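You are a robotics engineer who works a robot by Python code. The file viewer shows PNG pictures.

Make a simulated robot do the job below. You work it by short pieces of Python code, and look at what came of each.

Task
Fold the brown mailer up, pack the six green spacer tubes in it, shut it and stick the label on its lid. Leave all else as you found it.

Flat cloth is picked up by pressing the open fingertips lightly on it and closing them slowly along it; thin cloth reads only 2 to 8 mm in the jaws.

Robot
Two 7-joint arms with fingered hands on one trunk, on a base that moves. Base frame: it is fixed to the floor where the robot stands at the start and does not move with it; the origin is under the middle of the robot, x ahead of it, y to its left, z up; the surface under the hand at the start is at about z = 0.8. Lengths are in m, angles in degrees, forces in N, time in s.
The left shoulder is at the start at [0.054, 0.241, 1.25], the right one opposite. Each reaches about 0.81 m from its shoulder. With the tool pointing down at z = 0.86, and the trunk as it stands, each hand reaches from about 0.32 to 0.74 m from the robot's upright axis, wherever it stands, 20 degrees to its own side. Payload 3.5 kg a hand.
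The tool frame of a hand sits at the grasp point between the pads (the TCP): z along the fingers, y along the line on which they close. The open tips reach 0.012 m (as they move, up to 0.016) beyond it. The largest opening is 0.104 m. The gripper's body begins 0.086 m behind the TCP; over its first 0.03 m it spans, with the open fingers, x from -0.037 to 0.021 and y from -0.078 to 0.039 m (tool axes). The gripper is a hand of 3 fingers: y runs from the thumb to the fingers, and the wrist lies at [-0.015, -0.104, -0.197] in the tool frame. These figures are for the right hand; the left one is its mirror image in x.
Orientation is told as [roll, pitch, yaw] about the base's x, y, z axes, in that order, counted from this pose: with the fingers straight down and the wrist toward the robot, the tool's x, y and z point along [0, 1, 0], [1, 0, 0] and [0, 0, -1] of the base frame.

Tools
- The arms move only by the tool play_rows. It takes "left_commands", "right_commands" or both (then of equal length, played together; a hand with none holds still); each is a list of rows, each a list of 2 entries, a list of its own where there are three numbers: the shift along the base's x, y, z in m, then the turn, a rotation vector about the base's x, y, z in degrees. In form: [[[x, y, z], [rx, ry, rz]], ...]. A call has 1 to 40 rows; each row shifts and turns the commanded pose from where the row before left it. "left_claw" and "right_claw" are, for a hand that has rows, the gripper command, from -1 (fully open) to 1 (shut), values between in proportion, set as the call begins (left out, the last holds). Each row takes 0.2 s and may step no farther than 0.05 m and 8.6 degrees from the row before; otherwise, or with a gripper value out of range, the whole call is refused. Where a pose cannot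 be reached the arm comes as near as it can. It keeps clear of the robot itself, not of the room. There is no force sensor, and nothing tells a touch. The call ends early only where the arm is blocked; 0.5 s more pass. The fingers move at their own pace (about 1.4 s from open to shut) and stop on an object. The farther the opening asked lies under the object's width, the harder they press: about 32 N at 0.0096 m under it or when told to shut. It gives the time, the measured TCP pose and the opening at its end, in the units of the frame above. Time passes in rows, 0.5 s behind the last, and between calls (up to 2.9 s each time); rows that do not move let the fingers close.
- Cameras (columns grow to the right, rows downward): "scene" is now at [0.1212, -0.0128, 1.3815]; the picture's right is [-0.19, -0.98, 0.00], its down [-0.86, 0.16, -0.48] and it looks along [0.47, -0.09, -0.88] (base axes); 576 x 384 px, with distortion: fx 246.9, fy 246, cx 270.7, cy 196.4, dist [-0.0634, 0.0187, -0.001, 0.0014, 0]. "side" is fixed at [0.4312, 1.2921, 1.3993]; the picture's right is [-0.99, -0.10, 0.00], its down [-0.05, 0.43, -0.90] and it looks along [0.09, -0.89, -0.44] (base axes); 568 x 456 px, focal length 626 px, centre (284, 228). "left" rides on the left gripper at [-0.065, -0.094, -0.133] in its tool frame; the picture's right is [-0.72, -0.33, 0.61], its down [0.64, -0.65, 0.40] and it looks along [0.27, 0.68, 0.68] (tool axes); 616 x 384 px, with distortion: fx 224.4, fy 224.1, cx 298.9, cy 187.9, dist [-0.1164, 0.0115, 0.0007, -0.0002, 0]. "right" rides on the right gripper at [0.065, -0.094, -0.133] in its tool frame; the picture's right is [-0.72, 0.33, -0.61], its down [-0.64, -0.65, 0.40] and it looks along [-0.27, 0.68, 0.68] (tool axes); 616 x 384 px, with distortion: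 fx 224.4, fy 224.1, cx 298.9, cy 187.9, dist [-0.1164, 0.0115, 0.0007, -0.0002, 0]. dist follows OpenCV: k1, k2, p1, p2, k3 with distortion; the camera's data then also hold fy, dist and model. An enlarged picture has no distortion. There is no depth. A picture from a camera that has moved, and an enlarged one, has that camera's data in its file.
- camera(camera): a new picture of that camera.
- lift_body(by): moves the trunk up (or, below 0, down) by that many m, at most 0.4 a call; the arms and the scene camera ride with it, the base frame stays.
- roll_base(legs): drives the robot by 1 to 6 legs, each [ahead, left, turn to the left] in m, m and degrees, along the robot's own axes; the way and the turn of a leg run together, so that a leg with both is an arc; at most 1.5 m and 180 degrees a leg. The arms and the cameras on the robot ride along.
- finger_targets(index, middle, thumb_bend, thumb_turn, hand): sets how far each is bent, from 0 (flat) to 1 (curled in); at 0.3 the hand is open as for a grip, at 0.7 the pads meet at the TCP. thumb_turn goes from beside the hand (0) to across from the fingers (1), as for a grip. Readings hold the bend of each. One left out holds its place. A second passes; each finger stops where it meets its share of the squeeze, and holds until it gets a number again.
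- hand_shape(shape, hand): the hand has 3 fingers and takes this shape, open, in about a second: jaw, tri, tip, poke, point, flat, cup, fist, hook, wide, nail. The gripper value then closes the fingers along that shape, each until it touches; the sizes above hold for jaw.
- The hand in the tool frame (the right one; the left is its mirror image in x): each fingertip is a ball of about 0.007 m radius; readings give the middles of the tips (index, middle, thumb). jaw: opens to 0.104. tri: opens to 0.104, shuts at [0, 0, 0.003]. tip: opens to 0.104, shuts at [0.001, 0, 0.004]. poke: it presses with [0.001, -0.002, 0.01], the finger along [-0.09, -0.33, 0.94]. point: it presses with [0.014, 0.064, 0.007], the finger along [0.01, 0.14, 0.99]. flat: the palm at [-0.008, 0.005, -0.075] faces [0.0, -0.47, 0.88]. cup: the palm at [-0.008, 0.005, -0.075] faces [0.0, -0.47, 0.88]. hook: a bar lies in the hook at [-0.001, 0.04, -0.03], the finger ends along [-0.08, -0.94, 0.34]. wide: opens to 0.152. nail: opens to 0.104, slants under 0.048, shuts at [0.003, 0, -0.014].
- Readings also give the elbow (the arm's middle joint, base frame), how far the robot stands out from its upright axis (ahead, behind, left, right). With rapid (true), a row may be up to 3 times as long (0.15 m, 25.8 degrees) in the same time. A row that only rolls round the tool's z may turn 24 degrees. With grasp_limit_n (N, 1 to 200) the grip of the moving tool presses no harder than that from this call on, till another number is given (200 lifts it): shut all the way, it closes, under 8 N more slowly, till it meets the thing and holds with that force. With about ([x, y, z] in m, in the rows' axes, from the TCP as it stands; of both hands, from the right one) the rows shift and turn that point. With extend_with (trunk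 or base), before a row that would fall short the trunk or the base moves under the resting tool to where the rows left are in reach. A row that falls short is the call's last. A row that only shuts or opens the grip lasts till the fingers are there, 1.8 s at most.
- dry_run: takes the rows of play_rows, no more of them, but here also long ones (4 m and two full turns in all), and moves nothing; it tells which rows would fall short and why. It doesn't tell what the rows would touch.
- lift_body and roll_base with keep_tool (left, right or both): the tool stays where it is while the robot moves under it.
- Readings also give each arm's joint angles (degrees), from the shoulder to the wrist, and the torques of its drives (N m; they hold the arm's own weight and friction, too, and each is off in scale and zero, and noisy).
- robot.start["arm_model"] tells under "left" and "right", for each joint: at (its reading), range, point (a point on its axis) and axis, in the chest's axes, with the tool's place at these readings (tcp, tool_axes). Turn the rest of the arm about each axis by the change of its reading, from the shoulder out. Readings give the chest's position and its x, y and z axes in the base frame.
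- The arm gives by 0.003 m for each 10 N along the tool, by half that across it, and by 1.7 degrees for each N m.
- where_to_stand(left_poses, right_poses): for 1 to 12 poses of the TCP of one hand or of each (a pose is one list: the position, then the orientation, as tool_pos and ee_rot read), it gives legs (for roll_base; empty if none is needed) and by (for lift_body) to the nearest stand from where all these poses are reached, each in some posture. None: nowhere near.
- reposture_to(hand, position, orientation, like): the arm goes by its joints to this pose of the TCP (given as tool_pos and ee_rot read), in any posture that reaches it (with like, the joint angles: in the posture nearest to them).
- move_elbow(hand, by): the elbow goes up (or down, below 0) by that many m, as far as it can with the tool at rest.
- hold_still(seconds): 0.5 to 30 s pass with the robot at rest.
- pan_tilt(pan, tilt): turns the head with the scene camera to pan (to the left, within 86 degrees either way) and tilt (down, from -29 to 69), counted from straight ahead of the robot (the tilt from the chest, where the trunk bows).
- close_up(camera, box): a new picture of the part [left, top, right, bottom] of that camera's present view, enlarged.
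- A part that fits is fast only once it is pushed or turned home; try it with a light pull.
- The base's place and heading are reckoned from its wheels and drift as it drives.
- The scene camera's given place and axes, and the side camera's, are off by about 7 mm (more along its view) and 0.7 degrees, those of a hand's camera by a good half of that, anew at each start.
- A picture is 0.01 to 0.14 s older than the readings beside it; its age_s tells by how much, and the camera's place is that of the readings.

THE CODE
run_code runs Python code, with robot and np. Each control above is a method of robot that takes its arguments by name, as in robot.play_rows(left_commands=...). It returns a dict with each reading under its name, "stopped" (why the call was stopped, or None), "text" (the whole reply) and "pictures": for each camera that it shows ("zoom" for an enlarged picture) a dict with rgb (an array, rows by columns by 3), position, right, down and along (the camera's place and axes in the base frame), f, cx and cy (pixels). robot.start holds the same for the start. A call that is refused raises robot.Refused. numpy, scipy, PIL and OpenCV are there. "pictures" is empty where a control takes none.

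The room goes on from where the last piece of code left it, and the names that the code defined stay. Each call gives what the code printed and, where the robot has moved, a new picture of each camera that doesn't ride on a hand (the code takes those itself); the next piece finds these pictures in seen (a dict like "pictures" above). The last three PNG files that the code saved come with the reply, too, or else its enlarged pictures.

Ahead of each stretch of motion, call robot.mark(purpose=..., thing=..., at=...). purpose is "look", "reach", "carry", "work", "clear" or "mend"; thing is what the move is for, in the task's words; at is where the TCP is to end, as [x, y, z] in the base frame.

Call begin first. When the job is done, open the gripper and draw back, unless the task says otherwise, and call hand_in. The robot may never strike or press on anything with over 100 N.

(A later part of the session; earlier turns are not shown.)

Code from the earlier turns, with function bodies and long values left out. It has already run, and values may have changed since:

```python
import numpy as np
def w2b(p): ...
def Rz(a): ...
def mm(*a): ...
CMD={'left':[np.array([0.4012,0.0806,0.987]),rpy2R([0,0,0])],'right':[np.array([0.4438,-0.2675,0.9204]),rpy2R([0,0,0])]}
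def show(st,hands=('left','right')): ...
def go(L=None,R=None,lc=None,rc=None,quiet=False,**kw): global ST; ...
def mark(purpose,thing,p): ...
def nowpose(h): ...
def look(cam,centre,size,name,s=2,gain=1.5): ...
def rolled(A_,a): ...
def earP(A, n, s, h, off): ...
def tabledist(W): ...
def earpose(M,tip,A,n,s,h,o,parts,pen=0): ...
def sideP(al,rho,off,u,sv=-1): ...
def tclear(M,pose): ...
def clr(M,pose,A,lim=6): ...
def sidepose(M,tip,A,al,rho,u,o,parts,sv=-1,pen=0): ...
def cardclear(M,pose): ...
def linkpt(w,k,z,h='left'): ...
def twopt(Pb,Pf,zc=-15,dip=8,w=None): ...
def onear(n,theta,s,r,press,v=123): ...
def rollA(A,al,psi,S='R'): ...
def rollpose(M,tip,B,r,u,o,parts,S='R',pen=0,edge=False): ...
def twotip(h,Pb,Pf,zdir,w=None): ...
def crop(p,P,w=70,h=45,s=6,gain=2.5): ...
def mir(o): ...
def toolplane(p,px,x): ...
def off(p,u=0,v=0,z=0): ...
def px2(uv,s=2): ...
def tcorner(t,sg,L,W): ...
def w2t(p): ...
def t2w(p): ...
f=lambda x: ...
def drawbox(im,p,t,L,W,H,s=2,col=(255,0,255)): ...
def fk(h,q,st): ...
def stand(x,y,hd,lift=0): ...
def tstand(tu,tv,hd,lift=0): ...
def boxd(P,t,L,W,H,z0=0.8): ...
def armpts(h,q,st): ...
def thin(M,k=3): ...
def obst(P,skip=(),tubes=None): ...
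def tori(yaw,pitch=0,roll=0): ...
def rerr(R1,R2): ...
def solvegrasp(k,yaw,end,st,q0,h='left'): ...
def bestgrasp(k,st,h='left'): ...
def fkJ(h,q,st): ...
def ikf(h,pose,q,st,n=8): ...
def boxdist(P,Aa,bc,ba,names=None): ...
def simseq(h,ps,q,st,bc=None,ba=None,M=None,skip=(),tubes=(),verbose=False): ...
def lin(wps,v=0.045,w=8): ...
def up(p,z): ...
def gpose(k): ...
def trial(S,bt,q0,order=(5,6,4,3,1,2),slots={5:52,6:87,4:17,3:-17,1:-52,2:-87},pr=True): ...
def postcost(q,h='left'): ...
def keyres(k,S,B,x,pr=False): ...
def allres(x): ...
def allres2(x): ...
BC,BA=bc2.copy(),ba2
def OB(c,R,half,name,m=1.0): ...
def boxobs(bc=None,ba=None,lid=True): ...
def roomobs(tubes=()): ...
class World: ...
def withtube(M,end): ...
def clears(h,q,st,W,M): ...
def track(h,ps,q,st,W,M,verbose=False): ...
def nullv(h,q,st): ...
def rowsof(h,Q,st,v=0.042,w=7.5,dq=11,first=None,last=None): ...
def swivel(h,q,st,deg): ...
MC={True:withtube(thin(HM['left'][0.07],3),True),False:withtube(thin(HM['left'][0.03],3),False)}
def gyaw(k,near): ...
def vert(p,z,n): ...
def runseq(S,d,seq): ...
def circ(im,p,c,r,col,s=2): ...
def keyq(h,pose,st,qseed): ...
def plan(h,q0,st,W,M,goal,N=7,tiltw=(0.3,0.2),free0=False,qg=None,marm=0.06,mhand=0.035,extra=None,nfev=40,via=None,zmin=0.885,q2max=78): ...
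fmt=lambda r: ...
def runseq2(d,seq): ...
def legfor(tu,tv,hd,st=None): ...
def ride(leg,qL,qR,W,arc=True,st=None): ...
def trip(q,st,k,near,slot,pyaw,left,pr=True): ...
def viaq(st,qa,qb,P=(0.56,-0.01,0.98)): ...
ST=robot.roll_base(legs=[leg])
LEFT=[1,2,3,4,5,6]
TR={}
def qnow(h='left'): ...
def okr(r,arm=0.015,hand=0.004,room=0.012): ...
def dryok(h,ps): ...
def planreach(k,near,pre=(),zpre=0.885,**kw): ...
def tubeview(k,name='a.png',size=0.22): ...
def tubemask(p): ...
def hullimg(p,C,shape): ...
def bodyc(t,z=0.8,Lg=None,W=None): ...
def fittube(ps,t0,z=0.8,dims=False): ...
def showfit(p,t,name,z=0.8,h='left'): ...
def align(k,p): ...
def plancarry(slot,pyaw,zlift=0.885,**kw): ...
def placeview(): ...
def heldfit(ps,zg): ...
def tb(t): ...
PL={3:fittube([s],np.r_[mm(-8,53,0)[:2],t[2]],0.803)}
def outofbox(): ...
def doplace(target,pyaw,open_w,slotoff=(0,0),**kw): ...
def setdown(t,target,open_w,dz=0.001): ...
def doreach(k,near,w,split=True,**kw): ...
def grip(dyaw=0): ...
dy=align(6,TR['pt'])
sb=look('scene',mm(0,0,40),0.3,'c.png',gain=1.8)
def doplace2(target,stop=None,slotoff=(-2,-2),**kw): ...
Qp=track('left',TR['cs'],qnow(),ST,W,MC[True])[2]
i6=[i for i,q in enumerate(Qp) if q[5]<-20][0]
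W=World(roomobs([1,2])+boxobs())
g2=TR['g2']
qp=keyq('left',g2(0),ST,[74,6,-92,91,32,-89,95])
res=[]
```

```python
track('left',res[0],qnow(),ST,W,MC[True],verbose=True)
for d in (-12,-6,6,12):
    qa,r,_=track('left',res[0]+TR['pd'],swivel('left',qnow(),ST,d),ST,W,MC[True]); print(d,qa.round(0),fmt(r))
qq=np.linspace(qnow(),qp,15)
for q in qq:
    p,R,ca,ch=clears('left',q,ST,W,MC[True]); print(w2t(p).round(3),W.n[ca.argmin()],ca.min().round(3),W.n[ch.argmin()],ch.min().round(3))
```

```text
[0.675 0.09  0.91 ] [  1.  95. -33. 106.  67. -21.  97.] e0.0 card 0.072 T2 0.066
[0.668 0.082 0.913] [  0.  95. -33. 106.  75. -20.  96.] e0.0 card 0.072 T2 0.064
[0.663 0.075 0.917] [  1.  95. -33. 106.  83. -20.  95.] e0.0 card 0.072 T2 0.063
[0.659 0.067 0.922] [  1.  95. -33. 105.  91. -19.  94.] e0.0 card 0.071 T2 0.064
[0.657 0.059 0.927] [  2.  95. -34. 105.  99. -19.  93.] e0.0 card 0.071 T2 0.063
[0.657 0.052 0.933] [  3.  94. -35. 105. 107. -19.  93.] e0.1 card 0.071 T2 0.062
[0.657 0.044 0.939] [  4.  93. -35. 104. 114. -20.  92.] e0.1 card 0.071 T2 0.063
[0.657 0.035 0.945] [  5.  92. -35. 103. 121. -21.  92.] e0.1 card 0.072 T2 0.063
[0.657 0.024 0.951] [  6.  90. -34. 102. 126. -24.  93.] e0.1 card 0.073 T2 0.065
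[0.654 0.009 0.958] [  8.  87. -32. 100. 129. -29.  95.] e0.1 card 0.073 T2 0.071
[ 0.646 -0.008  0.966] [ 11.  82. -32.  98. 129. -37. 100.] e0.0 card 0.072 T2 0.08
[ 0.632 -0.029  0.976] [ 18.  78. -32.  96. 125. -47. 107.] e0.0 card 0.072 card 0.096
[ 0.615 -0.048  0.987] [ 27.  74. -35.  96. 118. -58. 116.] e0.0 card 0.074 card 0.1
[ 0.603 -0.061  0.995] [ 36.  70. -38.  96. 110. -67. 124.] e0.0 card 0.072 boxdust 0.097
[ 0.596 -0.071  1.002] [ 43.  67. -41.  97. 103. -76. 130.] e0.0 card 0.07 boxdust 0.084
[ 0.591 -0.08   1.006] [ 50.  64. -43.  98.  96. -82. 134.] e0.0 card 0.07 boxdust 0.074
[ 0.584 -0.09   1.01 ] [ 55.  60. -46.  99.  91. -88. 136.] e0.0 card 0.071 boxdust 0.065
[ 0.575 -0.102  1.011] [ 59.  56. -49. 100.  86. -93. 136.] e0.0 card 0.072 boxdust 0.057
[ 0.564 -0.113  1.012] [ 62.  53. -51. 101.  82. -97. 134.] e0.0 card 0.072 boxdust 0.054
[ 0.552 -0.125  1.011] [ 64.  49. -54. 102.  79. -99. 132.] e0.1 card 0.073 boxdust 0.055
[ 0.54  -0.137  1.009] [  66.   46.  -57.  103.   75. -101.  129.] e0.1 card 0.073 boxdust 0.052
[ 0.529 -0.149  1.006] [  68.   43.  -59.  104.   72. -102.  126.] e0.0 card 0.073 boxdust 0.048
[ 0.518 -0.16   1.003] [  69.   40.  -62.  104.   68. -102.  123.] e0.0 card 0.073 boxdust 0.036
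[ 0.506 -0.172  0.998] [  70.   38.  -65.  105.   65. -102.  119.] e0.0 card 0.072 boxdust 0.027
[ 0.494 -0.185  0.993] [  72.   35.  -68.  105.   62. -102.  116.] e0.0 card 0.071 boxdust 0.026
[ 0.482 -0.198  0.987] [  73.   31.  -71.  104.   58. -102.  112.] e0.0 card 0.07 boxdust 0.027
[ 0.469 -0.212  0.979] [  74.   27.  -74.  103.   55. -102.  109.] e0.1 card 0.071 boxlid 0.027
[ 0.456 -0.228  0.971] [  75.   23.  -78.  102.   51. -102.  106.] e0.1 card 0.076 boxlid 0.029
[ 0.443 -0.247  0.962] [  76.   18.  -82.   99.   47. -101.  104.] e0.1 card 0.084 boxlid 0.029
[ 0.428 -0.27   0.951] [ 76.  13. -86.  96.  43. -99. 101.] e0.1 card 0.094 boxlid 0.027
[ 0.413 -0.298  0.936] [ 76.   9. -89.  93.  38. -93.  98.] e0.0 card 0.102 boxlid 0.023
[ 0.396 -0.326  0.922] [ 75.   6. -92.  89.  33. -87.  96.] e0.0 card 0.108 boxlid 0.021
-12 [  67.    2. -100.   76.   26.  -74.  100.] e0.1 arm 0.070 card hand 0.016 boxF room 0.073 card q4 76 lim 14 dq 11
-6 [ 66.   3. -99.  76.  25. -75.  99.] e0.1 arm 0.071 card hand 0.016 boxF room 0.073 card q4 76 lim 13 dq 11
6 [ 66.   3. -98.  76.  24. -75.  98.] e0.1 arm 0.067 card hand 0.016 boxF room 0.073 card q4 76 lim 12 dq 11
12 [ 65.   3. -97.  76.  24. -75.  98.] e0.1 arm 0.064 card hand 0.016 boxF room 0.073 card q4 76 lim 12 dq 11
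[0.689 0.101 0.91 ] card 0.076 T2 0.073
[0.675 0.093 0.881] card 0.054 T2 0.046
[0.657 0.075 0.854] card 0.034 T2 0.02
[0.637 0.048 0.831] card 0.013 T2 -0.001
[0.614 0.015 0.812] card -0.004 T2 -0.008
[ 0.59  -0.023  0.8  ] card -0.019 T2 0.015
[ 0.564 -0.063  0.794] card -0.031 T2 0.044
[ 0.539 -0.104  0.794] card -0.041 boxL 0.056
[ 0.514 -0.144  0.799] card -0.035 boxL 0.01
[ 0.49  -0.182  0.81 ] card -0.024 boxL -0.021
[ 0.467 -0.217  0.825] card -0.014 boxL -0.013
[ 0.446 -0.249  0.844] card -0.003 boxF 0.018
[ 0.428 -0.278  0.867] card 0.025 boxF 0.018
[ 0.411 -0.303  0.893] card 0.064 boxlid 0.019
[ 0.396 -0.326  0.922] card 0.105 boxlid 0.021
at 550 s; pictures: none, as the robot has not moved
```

```python
ps=res[0][1::2][:6]+res[0][12:]; ps=res[0][1:12:2]+res[0][12:16]+res[0][17:26:2]+res[0][26:]
qa,r,_=track('left',ps+TR['pd'],qnow(),ST,W,MC[True]); print(len(ps),qa.round(0),fmt(r))
def measureheld(target):
    qa,r,_=track('left',TR['pd'],qnow(),ST,World(roomobs()+boxobs()),MC[True]); print(qa.round(0),fmt(r))
    TR['ps1']=look('scene',mm(0,0,60),0.36,None); TR['pp1']=look('left',np.array(ST['left_tool_pos']),0.2,None)
    t,z=heldfit([TR['ps1']],TR['zg']); showfit(TR['ps1'],t,'a.png',z); t2,_=heldfit([TR['pp1']],TR['zg']); showfit(TR['pp1'],t2,'c.png',z)
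    u=(w2b(np.array(ST['left_tool_pos']))[0]+w2b(nowpose('left')[0])[0])*500; print('held',tb(t),tb(t2),round(u,1))
    TR['held']=np.r_[mm(u,(tb(t)[1]+tb(t2)[1])/2,0)[:2],(t[2]+t2[2])/2]
    return okr(r,hand=0.003) and abs(tb(t)[1]-tb(t2)[1])<3.5 and abs(tb(t)[2]-tb(t2)[2])<3 and np.abs(tb(TR['held'])-[*target,0]).max()<10
if r['arm']>0.05 and r['hand']>0.01 and dryok('left',ps+TR['pd']):
    mark('carry','green spacer tube',TR['pd'][-1][0]); go(L=ps)
    if measureheld((-5,-48)): setdown(TR['held'],(-5,-48.5),0.084)
```

```text
21 [ 66.   3. -98.  76.  25. -75.  99.] e0.1 arm 0.069 card hand 0.016 boxF room 0.073 card q4 76 lim 12 dq 18
Traceback (most recent call last):
  File "code191", line 11, in <module>
    mark('carry','green spacer tube',TR['pd'][-1][0]); go(L=ps)
                                                       ~~^^^^^^
  File "code13", line 26, in go
    ST=robot.play_rows(**a)
Refused: row 1 steps farther than a row can; nothing moved
at 550 s; pictures: scene, side
```

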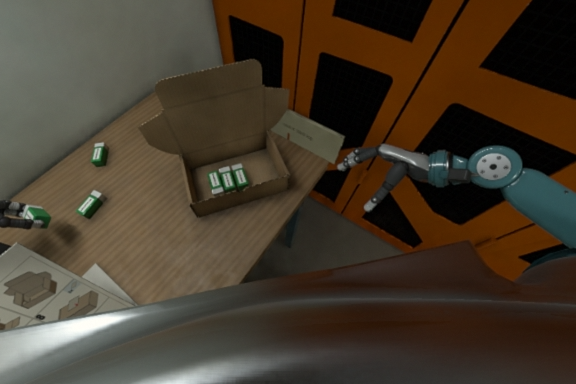

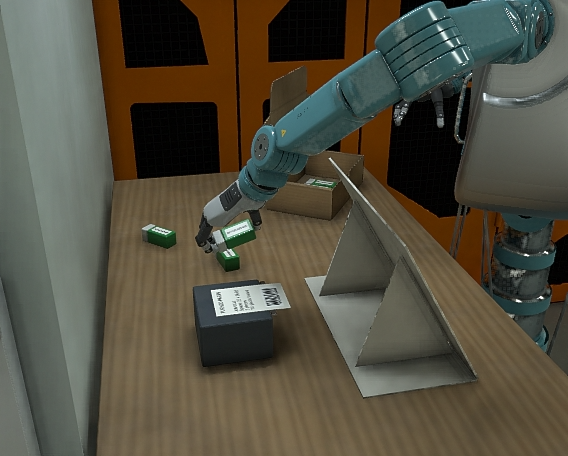

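```python
z0=fk('left',qnow(),ST)[2][3][2]
for d in (-40,-55,-70,-85,-100,-120):
    q=swivel('left',qnow(),ST,d)
    Q,_,c=plan('left',q,ST,W,MC[True],g2,qg=qp,via=[keyq('left',fk('left',[70,62,-88,118,45,-68,92],ST)[:2],ST,[70,62,-88,118,45,-68,92])],marm=0.07,q2max=100); ps=rowsof('left',Q,ST,first=CMD['left'],last=g2(0))
    qa,r,_=track('left',ps+TR['pd'],q,ST,W,MC[True]); print(d,q.round(0),(fk('left',q,ST)[2][3][2]-z0).round(4),len(ps),'c%.0f'%c,qa.round(0),fmt(r))
```

```text
-40 [ 30.  93. -59. 105.  63. -25.  91.] -0.0115 19 c280 [ 64.   3. -96.  76.  23. -76.  97.] e0.1 arm 0.065 card hand 0.016 boxF room 0.073 card q4 76 lim 14 dq 11
-55 [ 41.  93. -70. 105.  63. -26.  90.] -0.0139 19 c262 [  69.    2. -103.   76.   28.  -73.  102.] e0.1 arm 0.066 card hand 0.016 boxF room 0.067 card q4 76 lim 24 dq 10
-70 [ 52.  93. -80. 105.  63. -26.  90.] -0.0161 13 c252 [  67.    2. -100.   76.   26.  -74.  100.] e0.1 arm 0.066 card hand 0.016 boxF room 0.062 card q4 76 lim 25 dq 8
-85 [ 62.  93. -90. 105.  63. -27.  89.] -0.0181 13 c250 [  69.    2. -103.   76.   29.  -73.  102.] e0.1 arm 0.066 card hand 0.016 boxF room 0.063 card q4 76 lim 25 dq 8
-100 [  73.   93. -101.  105.   63.  -27.   88.] -0.0202 14 c251 [  74.    1. -110.   76.   33.  -70.  107.] e0.1 arm 0.067 card hand 0.016 boxF room 0.063 card q4 76 lim 24 dq 9
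-120 [  88.   93. -115.  105.   64.  -28.   88.] -0.0232 13 c248 [  79.   -1. -117.   76.   38.  -67.  112.] e0.1 arm 0.066 card hand 0.016 boxF room 0.062 card q4 76 lim 22 dq 8
at 550 s; pictures: none, as the robot has not moved
```

```python
mark('carry','green spacer tube',TR['pd'][-1][0])
ST=robot.move_elbow(hand='left',by=-0.017); print(ST['left_joint angles'],ST['left_elbow'],ST['stopped']); show(ST,['left'])
Q,_,c=plan('left',qnow(),ST,W,MC[True],g2,qg=qp,via=[keyq('left',fk('left',[70,62,-88,118,45,-68,92],ST)[:2],ST,[70,62,-88,118,45,-68,92])],marm=0.07,q2max=100); ps=rowsof('left',Q,ST,first=CMD['left'],last=g2(0))
qa,r,_=track('left',ps+TR['pd'],qnow(),ST,W,MC[True]); print(len(ps),qa.round(0),fmt(r))
rob=[track('left',ps+TR['pd'],swivel('left',qnow(),ST,d),ST,W,MC[True])[1]['arm'] for d in (-20,20)]; print(rob)
if okr(r) and min(rob)>0.025 and len(ps)<21 and dryok('left',ps+TR['pd']):
    go(L=ps)
    if measureheld((-5,-48)): setdown(TR['held'],(-5,-48.5),0.084)
```

```text
[33.4, 93.1, -62.7, 104.7, 63.2, -24.9, 90.3] [0.3383, 0.5193, 1.2555] None
left tcp(box) [ -7.  466.1 109.1] dev [4.4 6.4 0.5] rotdev [0.1 0.1 0.2] w 0.0645 jaw [0.44, 0.44, 0.47, 1.0]
    tips(box) [[27.8, 483.7, 97.5], [18.2, 494.5, 88.8], [-37.7, 441.5, 117.5]] q [33.4, 93.1, -62.7, 104.7, 63.2, -24.9, 90.3]
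20 [ 66.   3. -99.  76.  25. -75.  99.] e0.1 arm 0.066 card hand 0.016 boxF room 0.069 card q4 76 lim 18 dq 11
[0.067, 0.042]
left tcp(box) [ -2.8 -45.  123.4] dev [4.2 6.3 1.4] rotdev [ 0.1  0.1 -0.2] w 0.065 jaw [0.44, 0.44, 0.46, 0.99]
    tips(box) [[37.2, -51.4, 119.4], [37.6, -34.0, 119.1], [-42.5, -46.4, 120.8]] q [75.4, 7.4, -92.0, 90.3, 33.4, -86.6, 95.8]
[ 66.   3. -98.  76.  25. -75.  99.] e0.1 arm 0.091 card hand 0.016 boxF room 0.334 card q4 76 lim 26 dq 5
shift [ 0.8 -4.   2.3]
shift [ 0.4 -2.4  1.8]
held [ -0.9 -47.3   2.1] [ -1.7 -45.9   1.6] -2.6
left tcp(box) [ -4.9 -44.7  26.4] dev [4.5 8.5 2.3] rotdev [ 0.  -0.1  0.1] w 0.0649 jaw [0.44, 0.44, 0.46, 0.99]
    tips(box) [[34.8, -52.2, 22.5], [36.3, -34.4, 22.4], [-44.7, -45.0, 23.6]] q [66.5, 5.0, -97.9, 78.9, 25.0, -74.7, 97.1]
z above grasp height+3mm 1.3 [-3.7  4.3  2.9]
shift [ 5.8 68.4 87.3]
placed [-18.9  18.8  87.3]
at 558 s; pictures: scene, side, a.png, c.png, b.png
```

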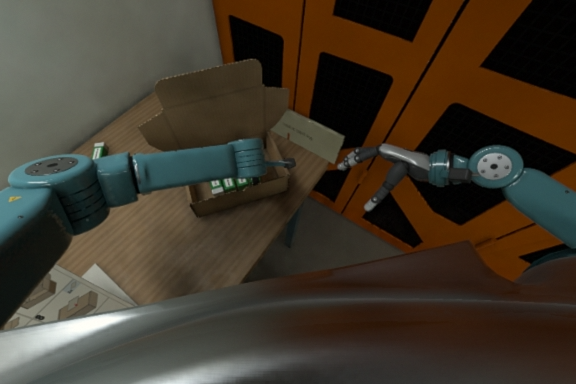

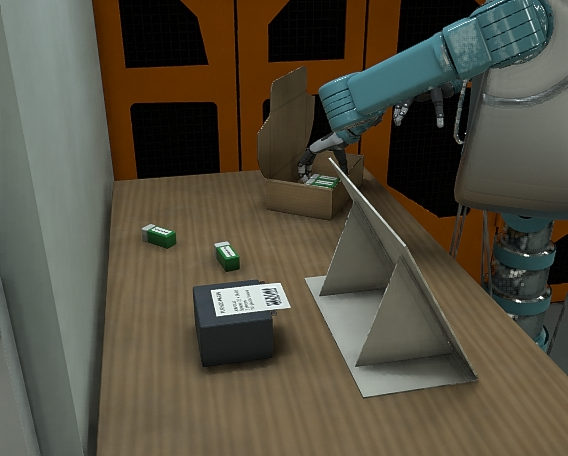

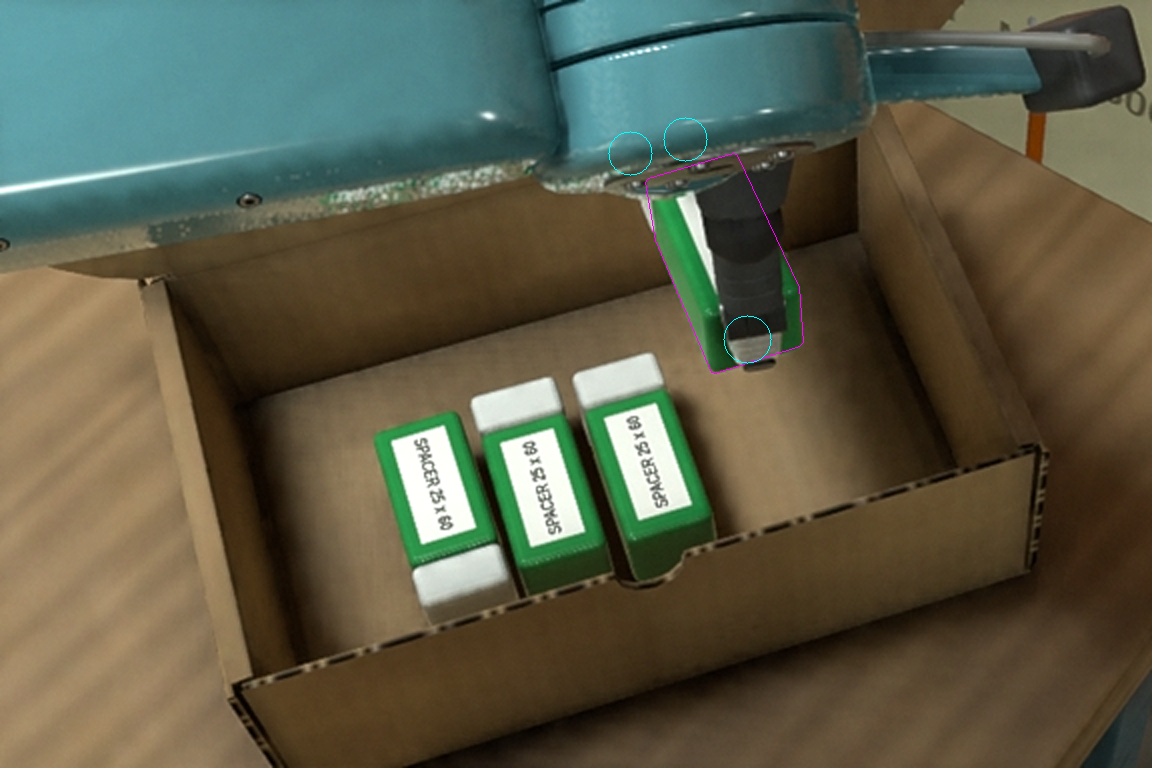

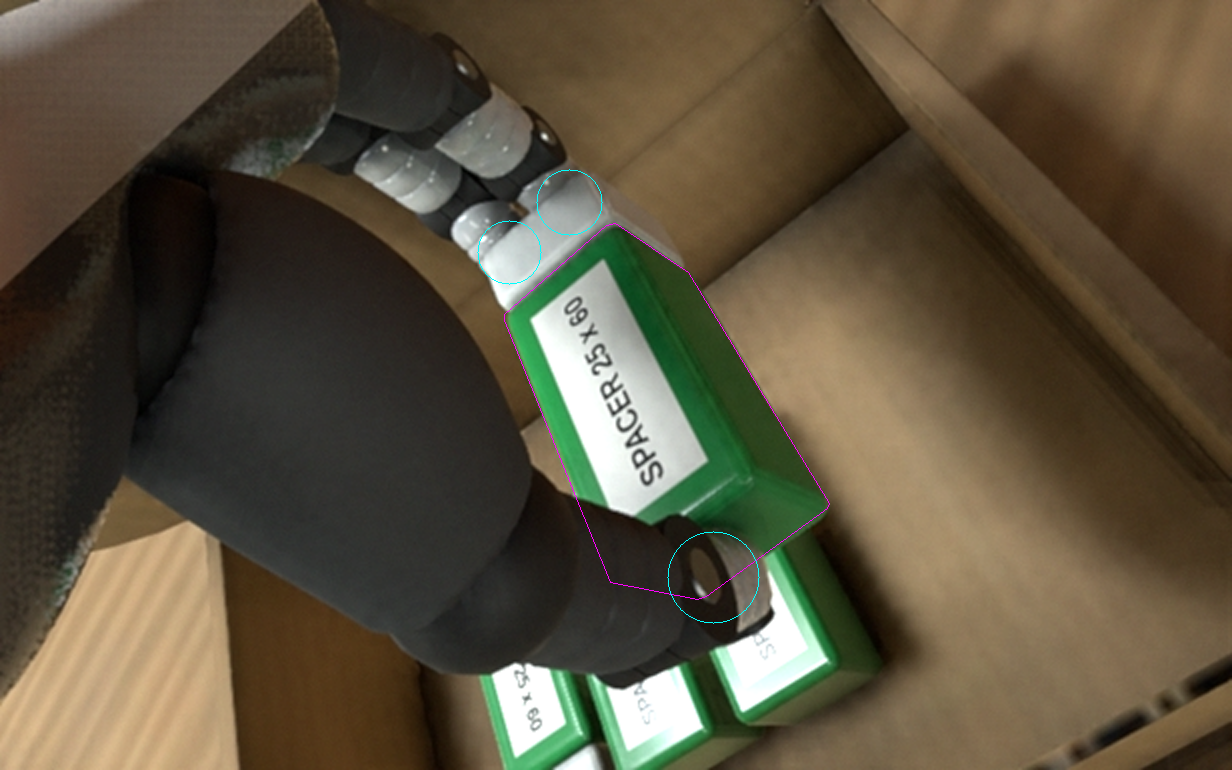

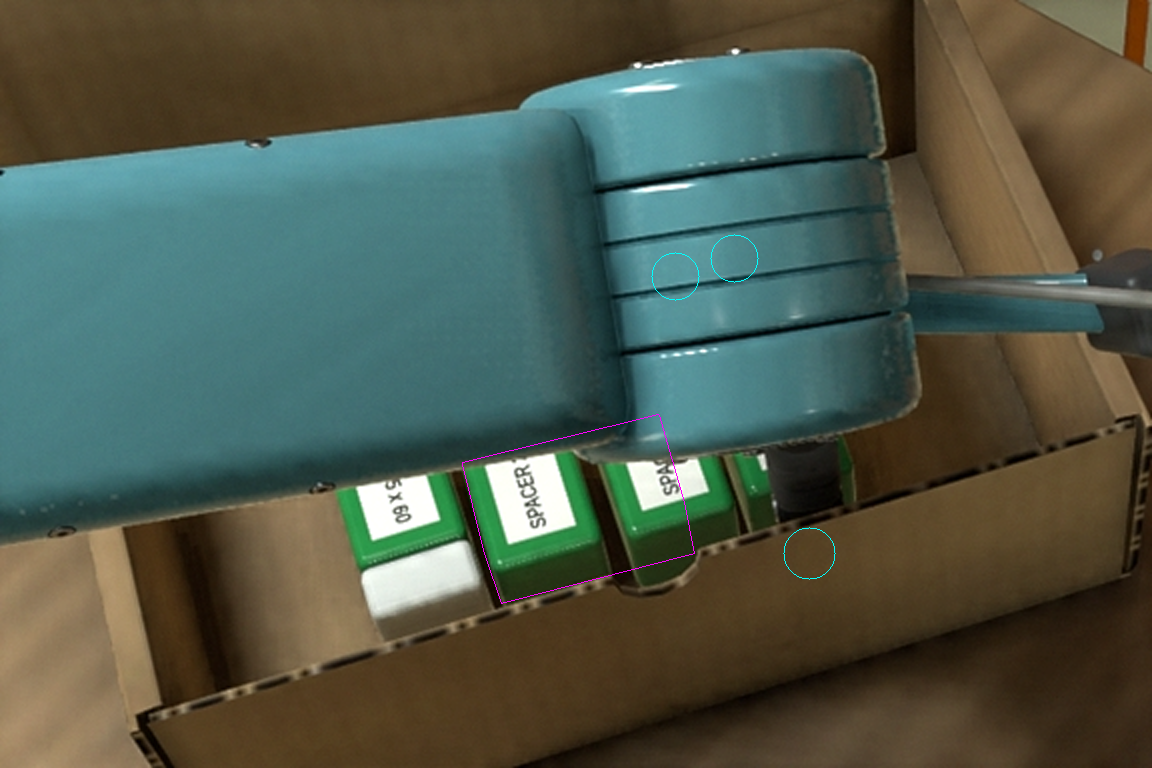

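```python
PL[6]=np.r_[mm(-5,-47.5,0)[:2],BA]; CMD['left'][0]=CMD['left'][0]+Rz(BA)@np.array([2,4.5,1])/1000
if doreach(2,-79,0.09,split=False,marm=0.07):
    sb=look('scene',mm(0,0,40),0.3,'c.png',gain=1.8); PL[6]=fittube([sb],PL[6],0.803); print(tb(PL[6]))
```

```text
2 yaw -79 end tilt [-1.  4.] 16 [ 74.  74. -97.  91.  97. -28. -28.] e0.1 arm 0.075 card hand 0.008 boxF room 0.059 card q4 80 lim 28 dq 11 
   down [ 66.  67. -97.  82. 104. -20. -38.] e0.1 arm 0.058 card hand 0.079 T1 room 0.079 ribs q4 82 lim 50 dq 4
left tcp(box) [ 50.2 392.2  84.9] dev [ 4.4  4.3 -0.2] rotdev [ 0.1  0.2 -0.1] w 0.0887 jaw [0.35, 0.36, 0.37, 0.98]
    tips(box) [[82.6, 351.2, 79.9], [94.9, 364.0, 81.2], [13.3, 430.6, 82.9]] q [74.0, 73.7, -96.0, 89.7, 99.2, -28.9, -31.1]
shift [1.5 3.2 0.9]
shift [ 6.7 -2.3 -0.9]
[  2.1 -47.8  -0.9]
at 562 s; pictures: scene, side, a.png, c.png
```

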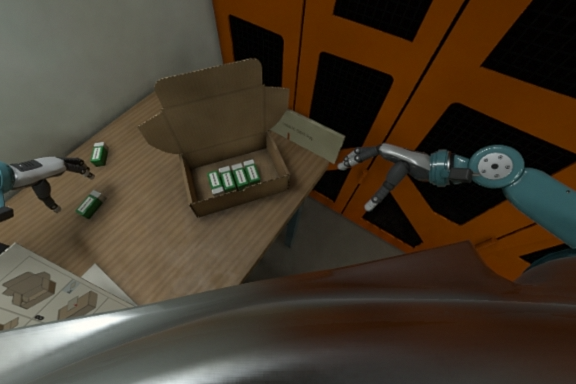

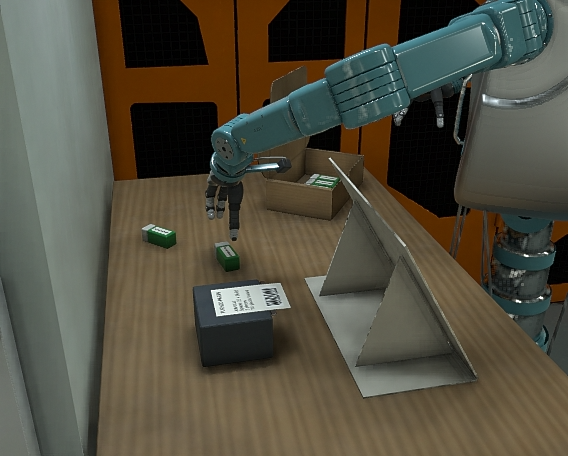

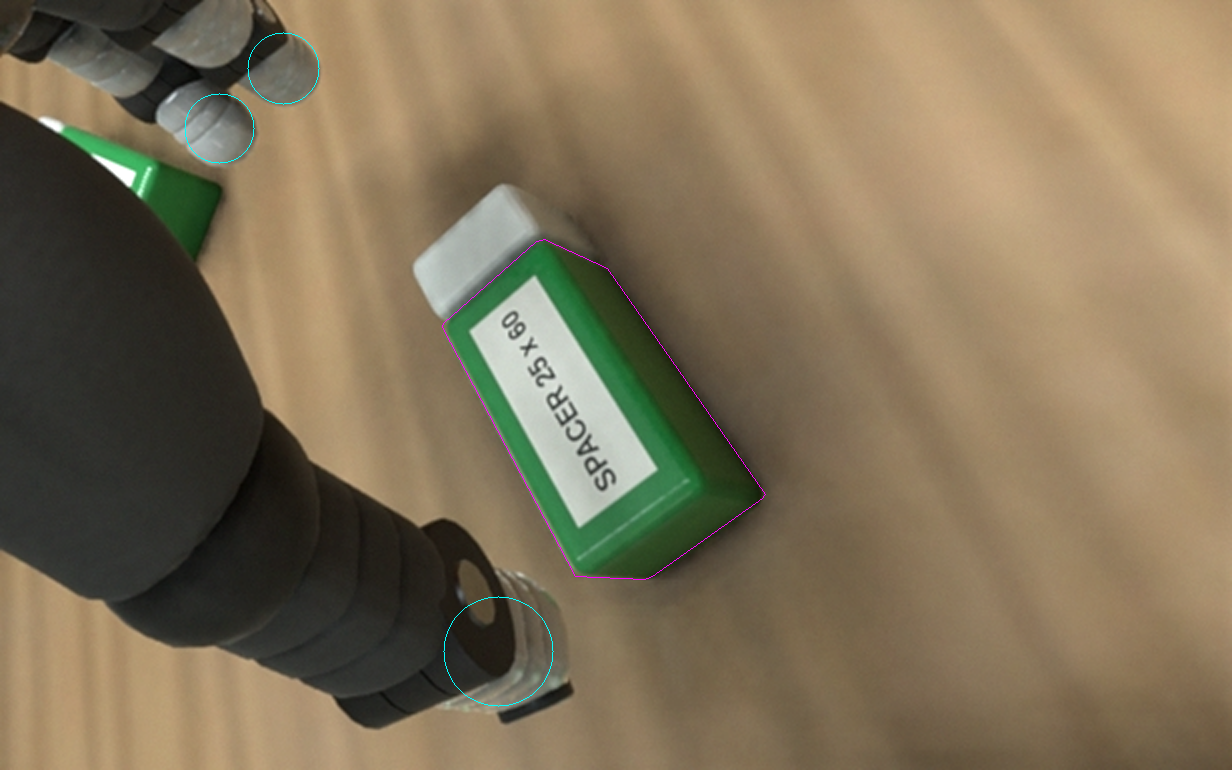

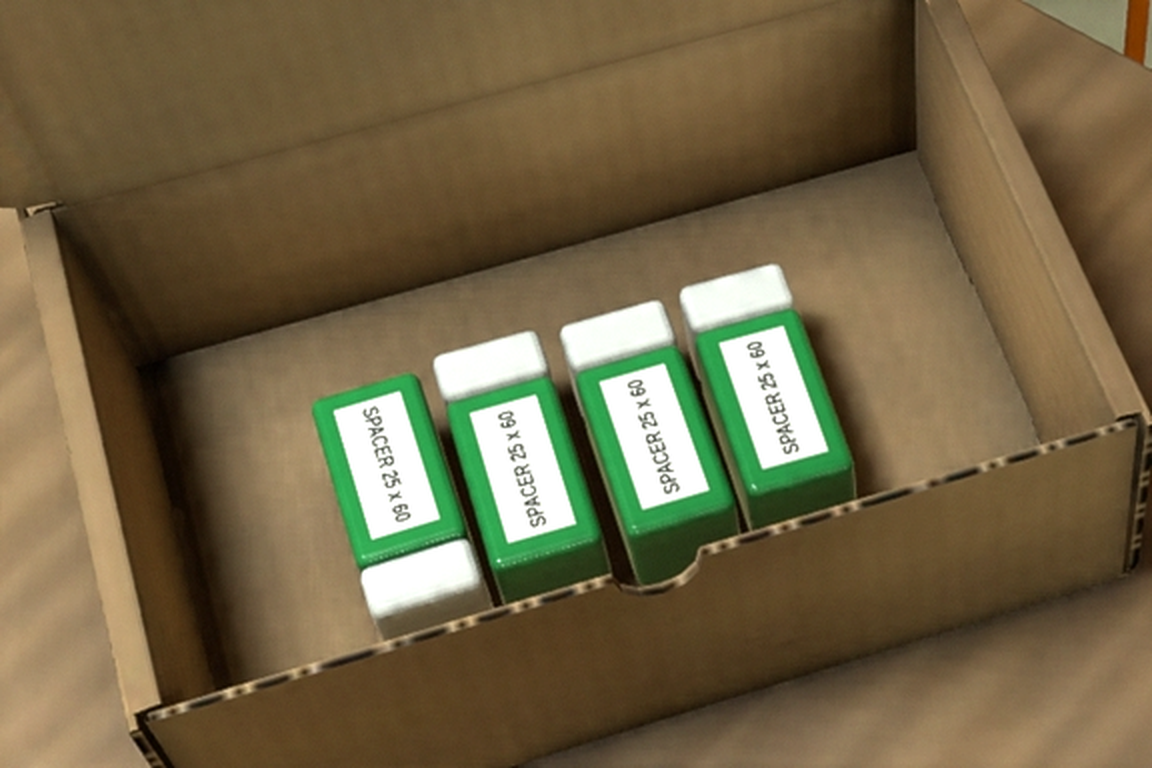

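```python
dy=align(2,TR['pt']); print(grip(dy))
for slot in ((-8,86),(-8,-84)): plancarry(slot,0,marm=0.07)
```

```text
shift [1.5 3.2 0.9]
CMD corr [ 2.7  0.7 -0.2] yaw 0.9
left tcp(box) [ 47.8 387.4  21.6] dev [ 2.  -0.5  1.5] rotdev [-0.2  0.2 -0. ] w 0.0659 jaw [0.44, 0.43, 0.46, 0.99]
    tips(box) [[73.9, 354.4, 16.8], [85.4, 366.6, 17.4], [19.1, 415.0, 18.5]] q [67.4, 67.7, -98.6, 82.3, 103.3, -20.1, -35.9]
True
carry 16 [ 76.  28. -94. 110.  34. -90.  93.] e0.1 arm 0.064 card hand 0.022 boxlid room 0.064 card q4 84 lim 25 dq 10 
   down [  67.   24. -100.   98.   23.  -80.   96.] e0.1 arm 0.023 card hand 0.014 boxL room 0.226 card q4 98 lim 28 dq 4
carry 16 [ 81.  -5. -99.  76.  42. -86.  95.] e0.1 arm 0.064 card hand 0.022 boxlid room 0.061 card q4 76 lim 18 dq 11 
   down [  71.  -10. -106.   61.   35.  -75.   97.] e0.1 arm 0.099 boxF hand 0.009 boxR room 0.387 card q4 61 lim 13 dq 5
at 565 s; pictures: scene, side
```

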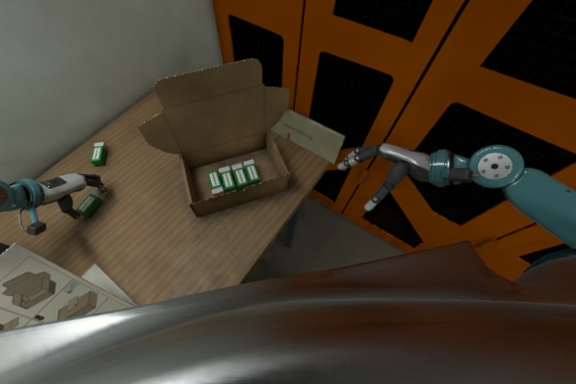

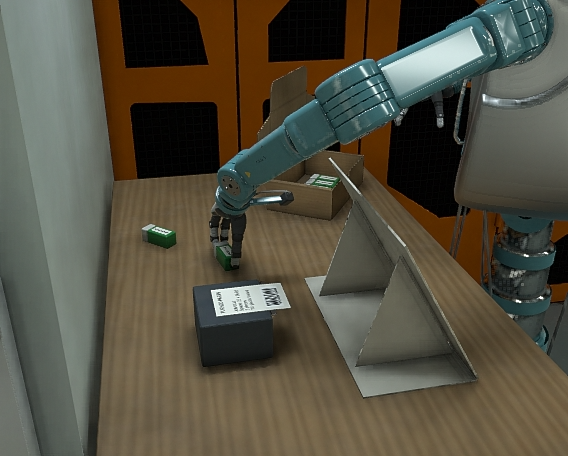

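```python
if doplace2((-5,-82),slotoff=(-2,-0.5),marm=0.07) and setdown(TR['held'],(-5,-82.5),0.084):
    PL[2]=np.r_[mm(-5,-82,0)[:2],BA]
    if doreach(1,-45,0.09,split=False,marm=0.075):
        sb=look('scene',mm(0,0,40),0.3,'c.png',gain=1.8); PL[2]=fittube([sb],PL[2],0.803); print(tb(PL[2]))
```

```text
carry 17 [ 81.  -5. -98.  76.  41. -87.  95.] e0.1 arm 0.064 card hand 0.020 boxlid room 0.061 card q4 76 lim 18 dq 10 
   down [  71.   -9. -105.   62.   35.  -75.   96.] e0.1 arm 0.099 boxF hand 0.010 boxR room 0.386 card q4 62 lim 14 dq 5
left tcp(box) [ -7.4 -84.  124.7] dev [-0.4  0.3  2.8] rotdev [ 0.1  0.  -0.2] w 0.0649 jaw [0.44, 0.43, 0.47, 0.99]
    tips(box) [[34.2, -89.8, 119.8], [34.2, -73.0, 120.5], [-47.1, -83.8, 121.6]] q [78.4, -4.6, -95.1, 76.6, 38.4, -88.5, 92.8]
[  68.  -10. -102.   60.   32.  -76.   94.] e0.1 arm 0.099 boxF hand 0.010 boxR room 0.386 card q4 60 lim 13 dq 5
shift [ 1.5  1.5 -0.6]
shift [1.5 0.2 8.8]
held [ -6.4 -80.3  -0.8] [ -6.1 -81.6   8.6] -7.3
at 569 s; pictures: scene, side, a.png, c.png
```

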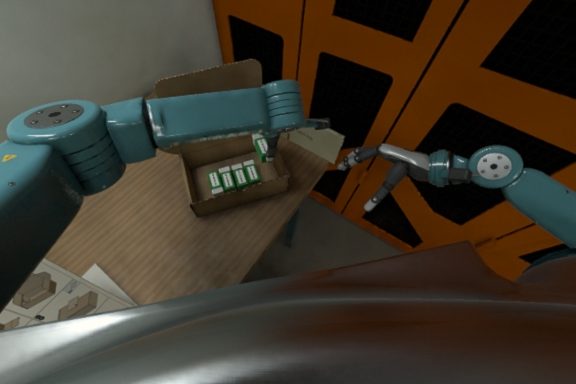

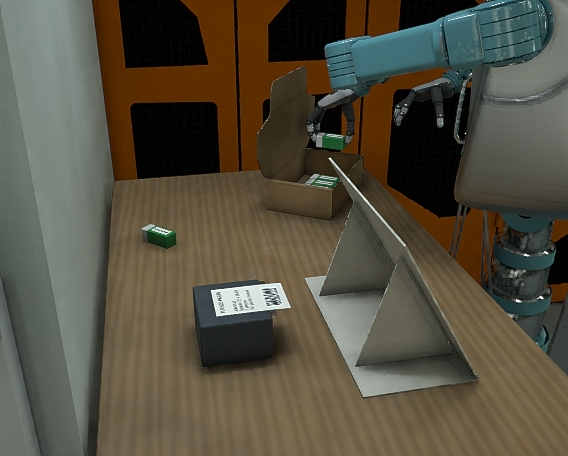

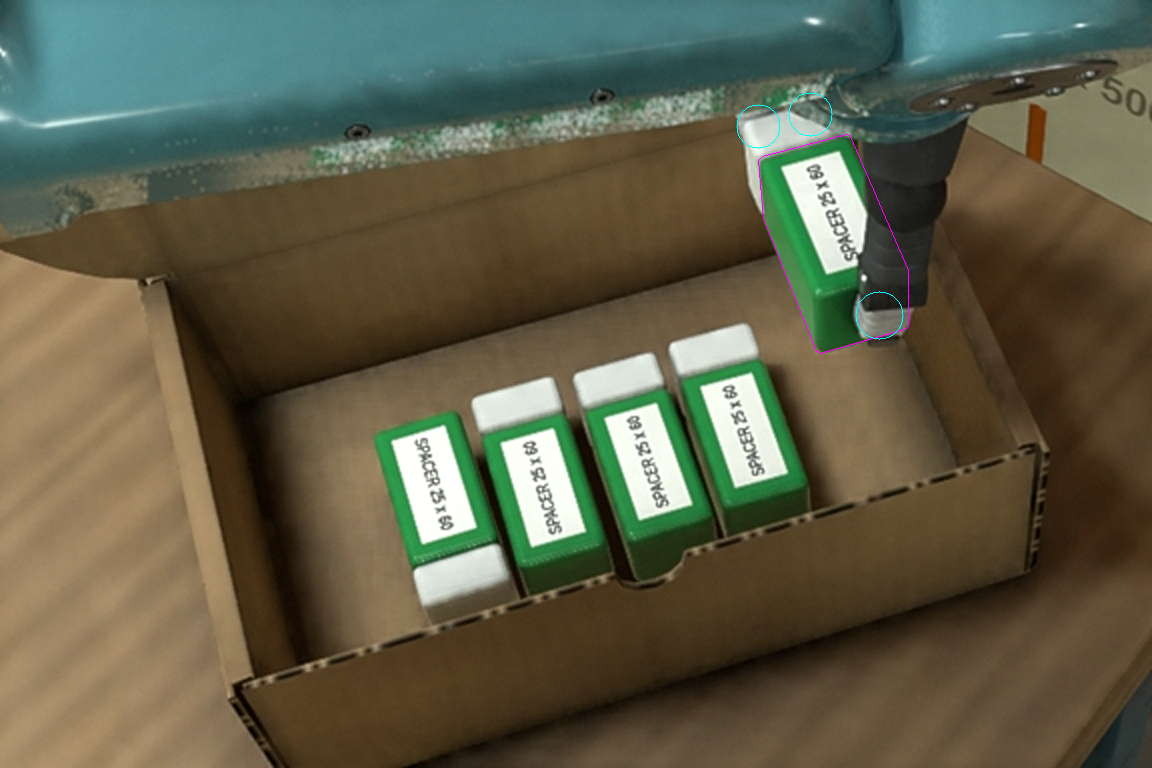

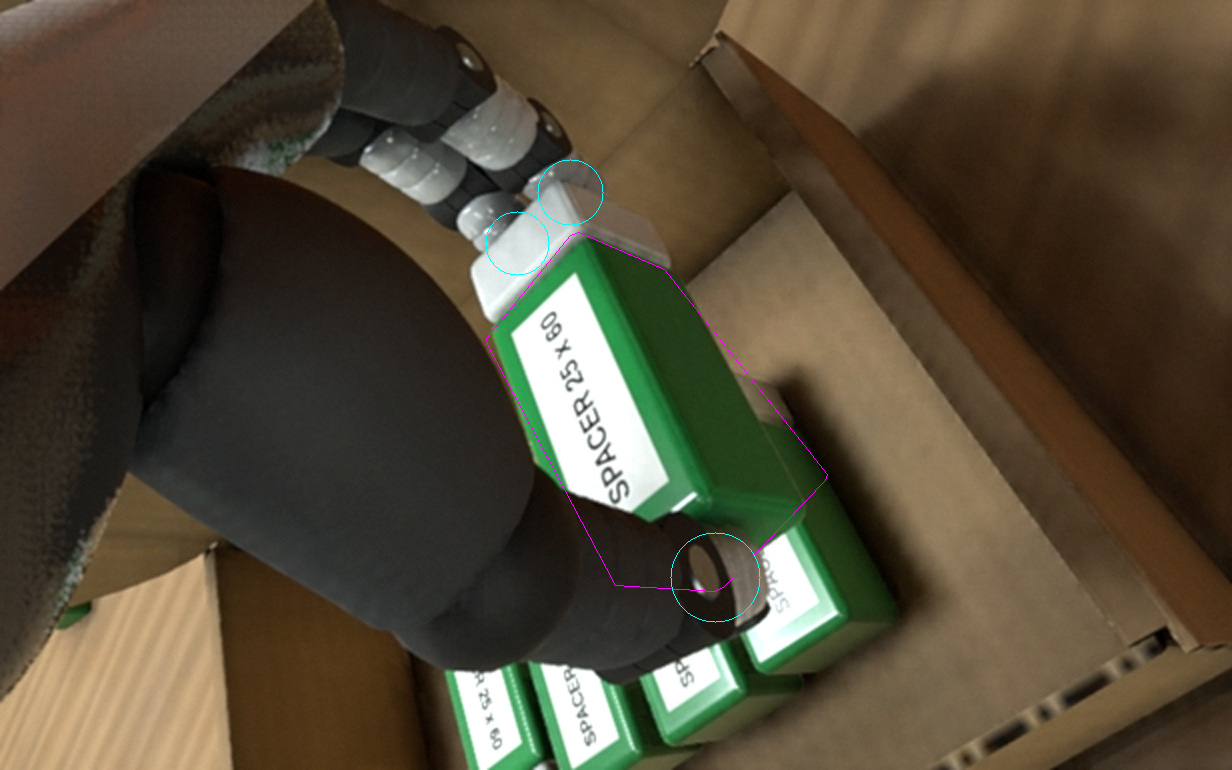

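```python
TR['held']=np.r_[mm(-7,-80.3,0)[:2],TR['held'][2]-4.7]; print(tb(TR['held']))
if setdown(TR['held'],(-5,-82.5),0.084):
    PL[2]=np.r_[mm(-5,-82,0)[:2],BA]
    if doreach(1,-45,0.09,split=False,marm=0.075):
        sb=look('scene',mm(0,0,40),0.3,'c.png',gain=1.8); PL[2]=fittube([sb],PL[2],0.803); print(tb(PL[2]))
```

```text
[ -7.  -80.3  -0.8]
left tcp(box) [ -4.7 -85.3  24.6] dev [0.2 1.3 2.5] rotdev [-0.   0.1 -0.1] w 0.0648 jaw [0.44, 0.43, 0.47, 0.99]
    tips(box) [[37.0, -90.4, 19.7], [36.7, -73.6, 20.4], [-44.5, -85.8, 21.5]] q [64.3, -9.1, -94.4, 60.0, 25.2, -78.4, 90.2]
z above grasp height+3mm 0.5 [-2.7  3.  -0.8]
shift [ 7.7 -2.1  2.5]
placed [  3.  -82.4   2.4]
1 yaw -45 end tilt [4. 8.] 18 [ 73.  43. -87.  55.  60. -34.  24.] e0.1 arm 0.073 card hand 0.011 boxF room 0.056 wall q4 55 lim 14 dq 11 
   down [ 67.  34. -86.  38.  66. -24.  15.] e0.1 arm 0.041 card hand 0.056 wall room 0.056 wall q4 38 lim 36 dq 6
left tcp(box) [215.3 367.5  85.2] dev [-4.   4.7  0.2] rotdev [-0.1 -0.1  0. ] w 0.0897 jaw [0.35, 0.35, 0.36, 0.98]
    tips(box) [[266.1, 352.5, 84.4], [268.3, 369.3, 86.1], [162.6, 377.5, 78.6]] q [72.3, 44.7, -85.4, 56.5, 58.5, -34.0, 24.3]
shift [-0.2  2.4  0. ]
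shift [ 6.3 -2.5  1. ]
[  1.8 -82.6   1. ]
at 575 s; pictures: scene, side, b.png, a.png, c.png
```

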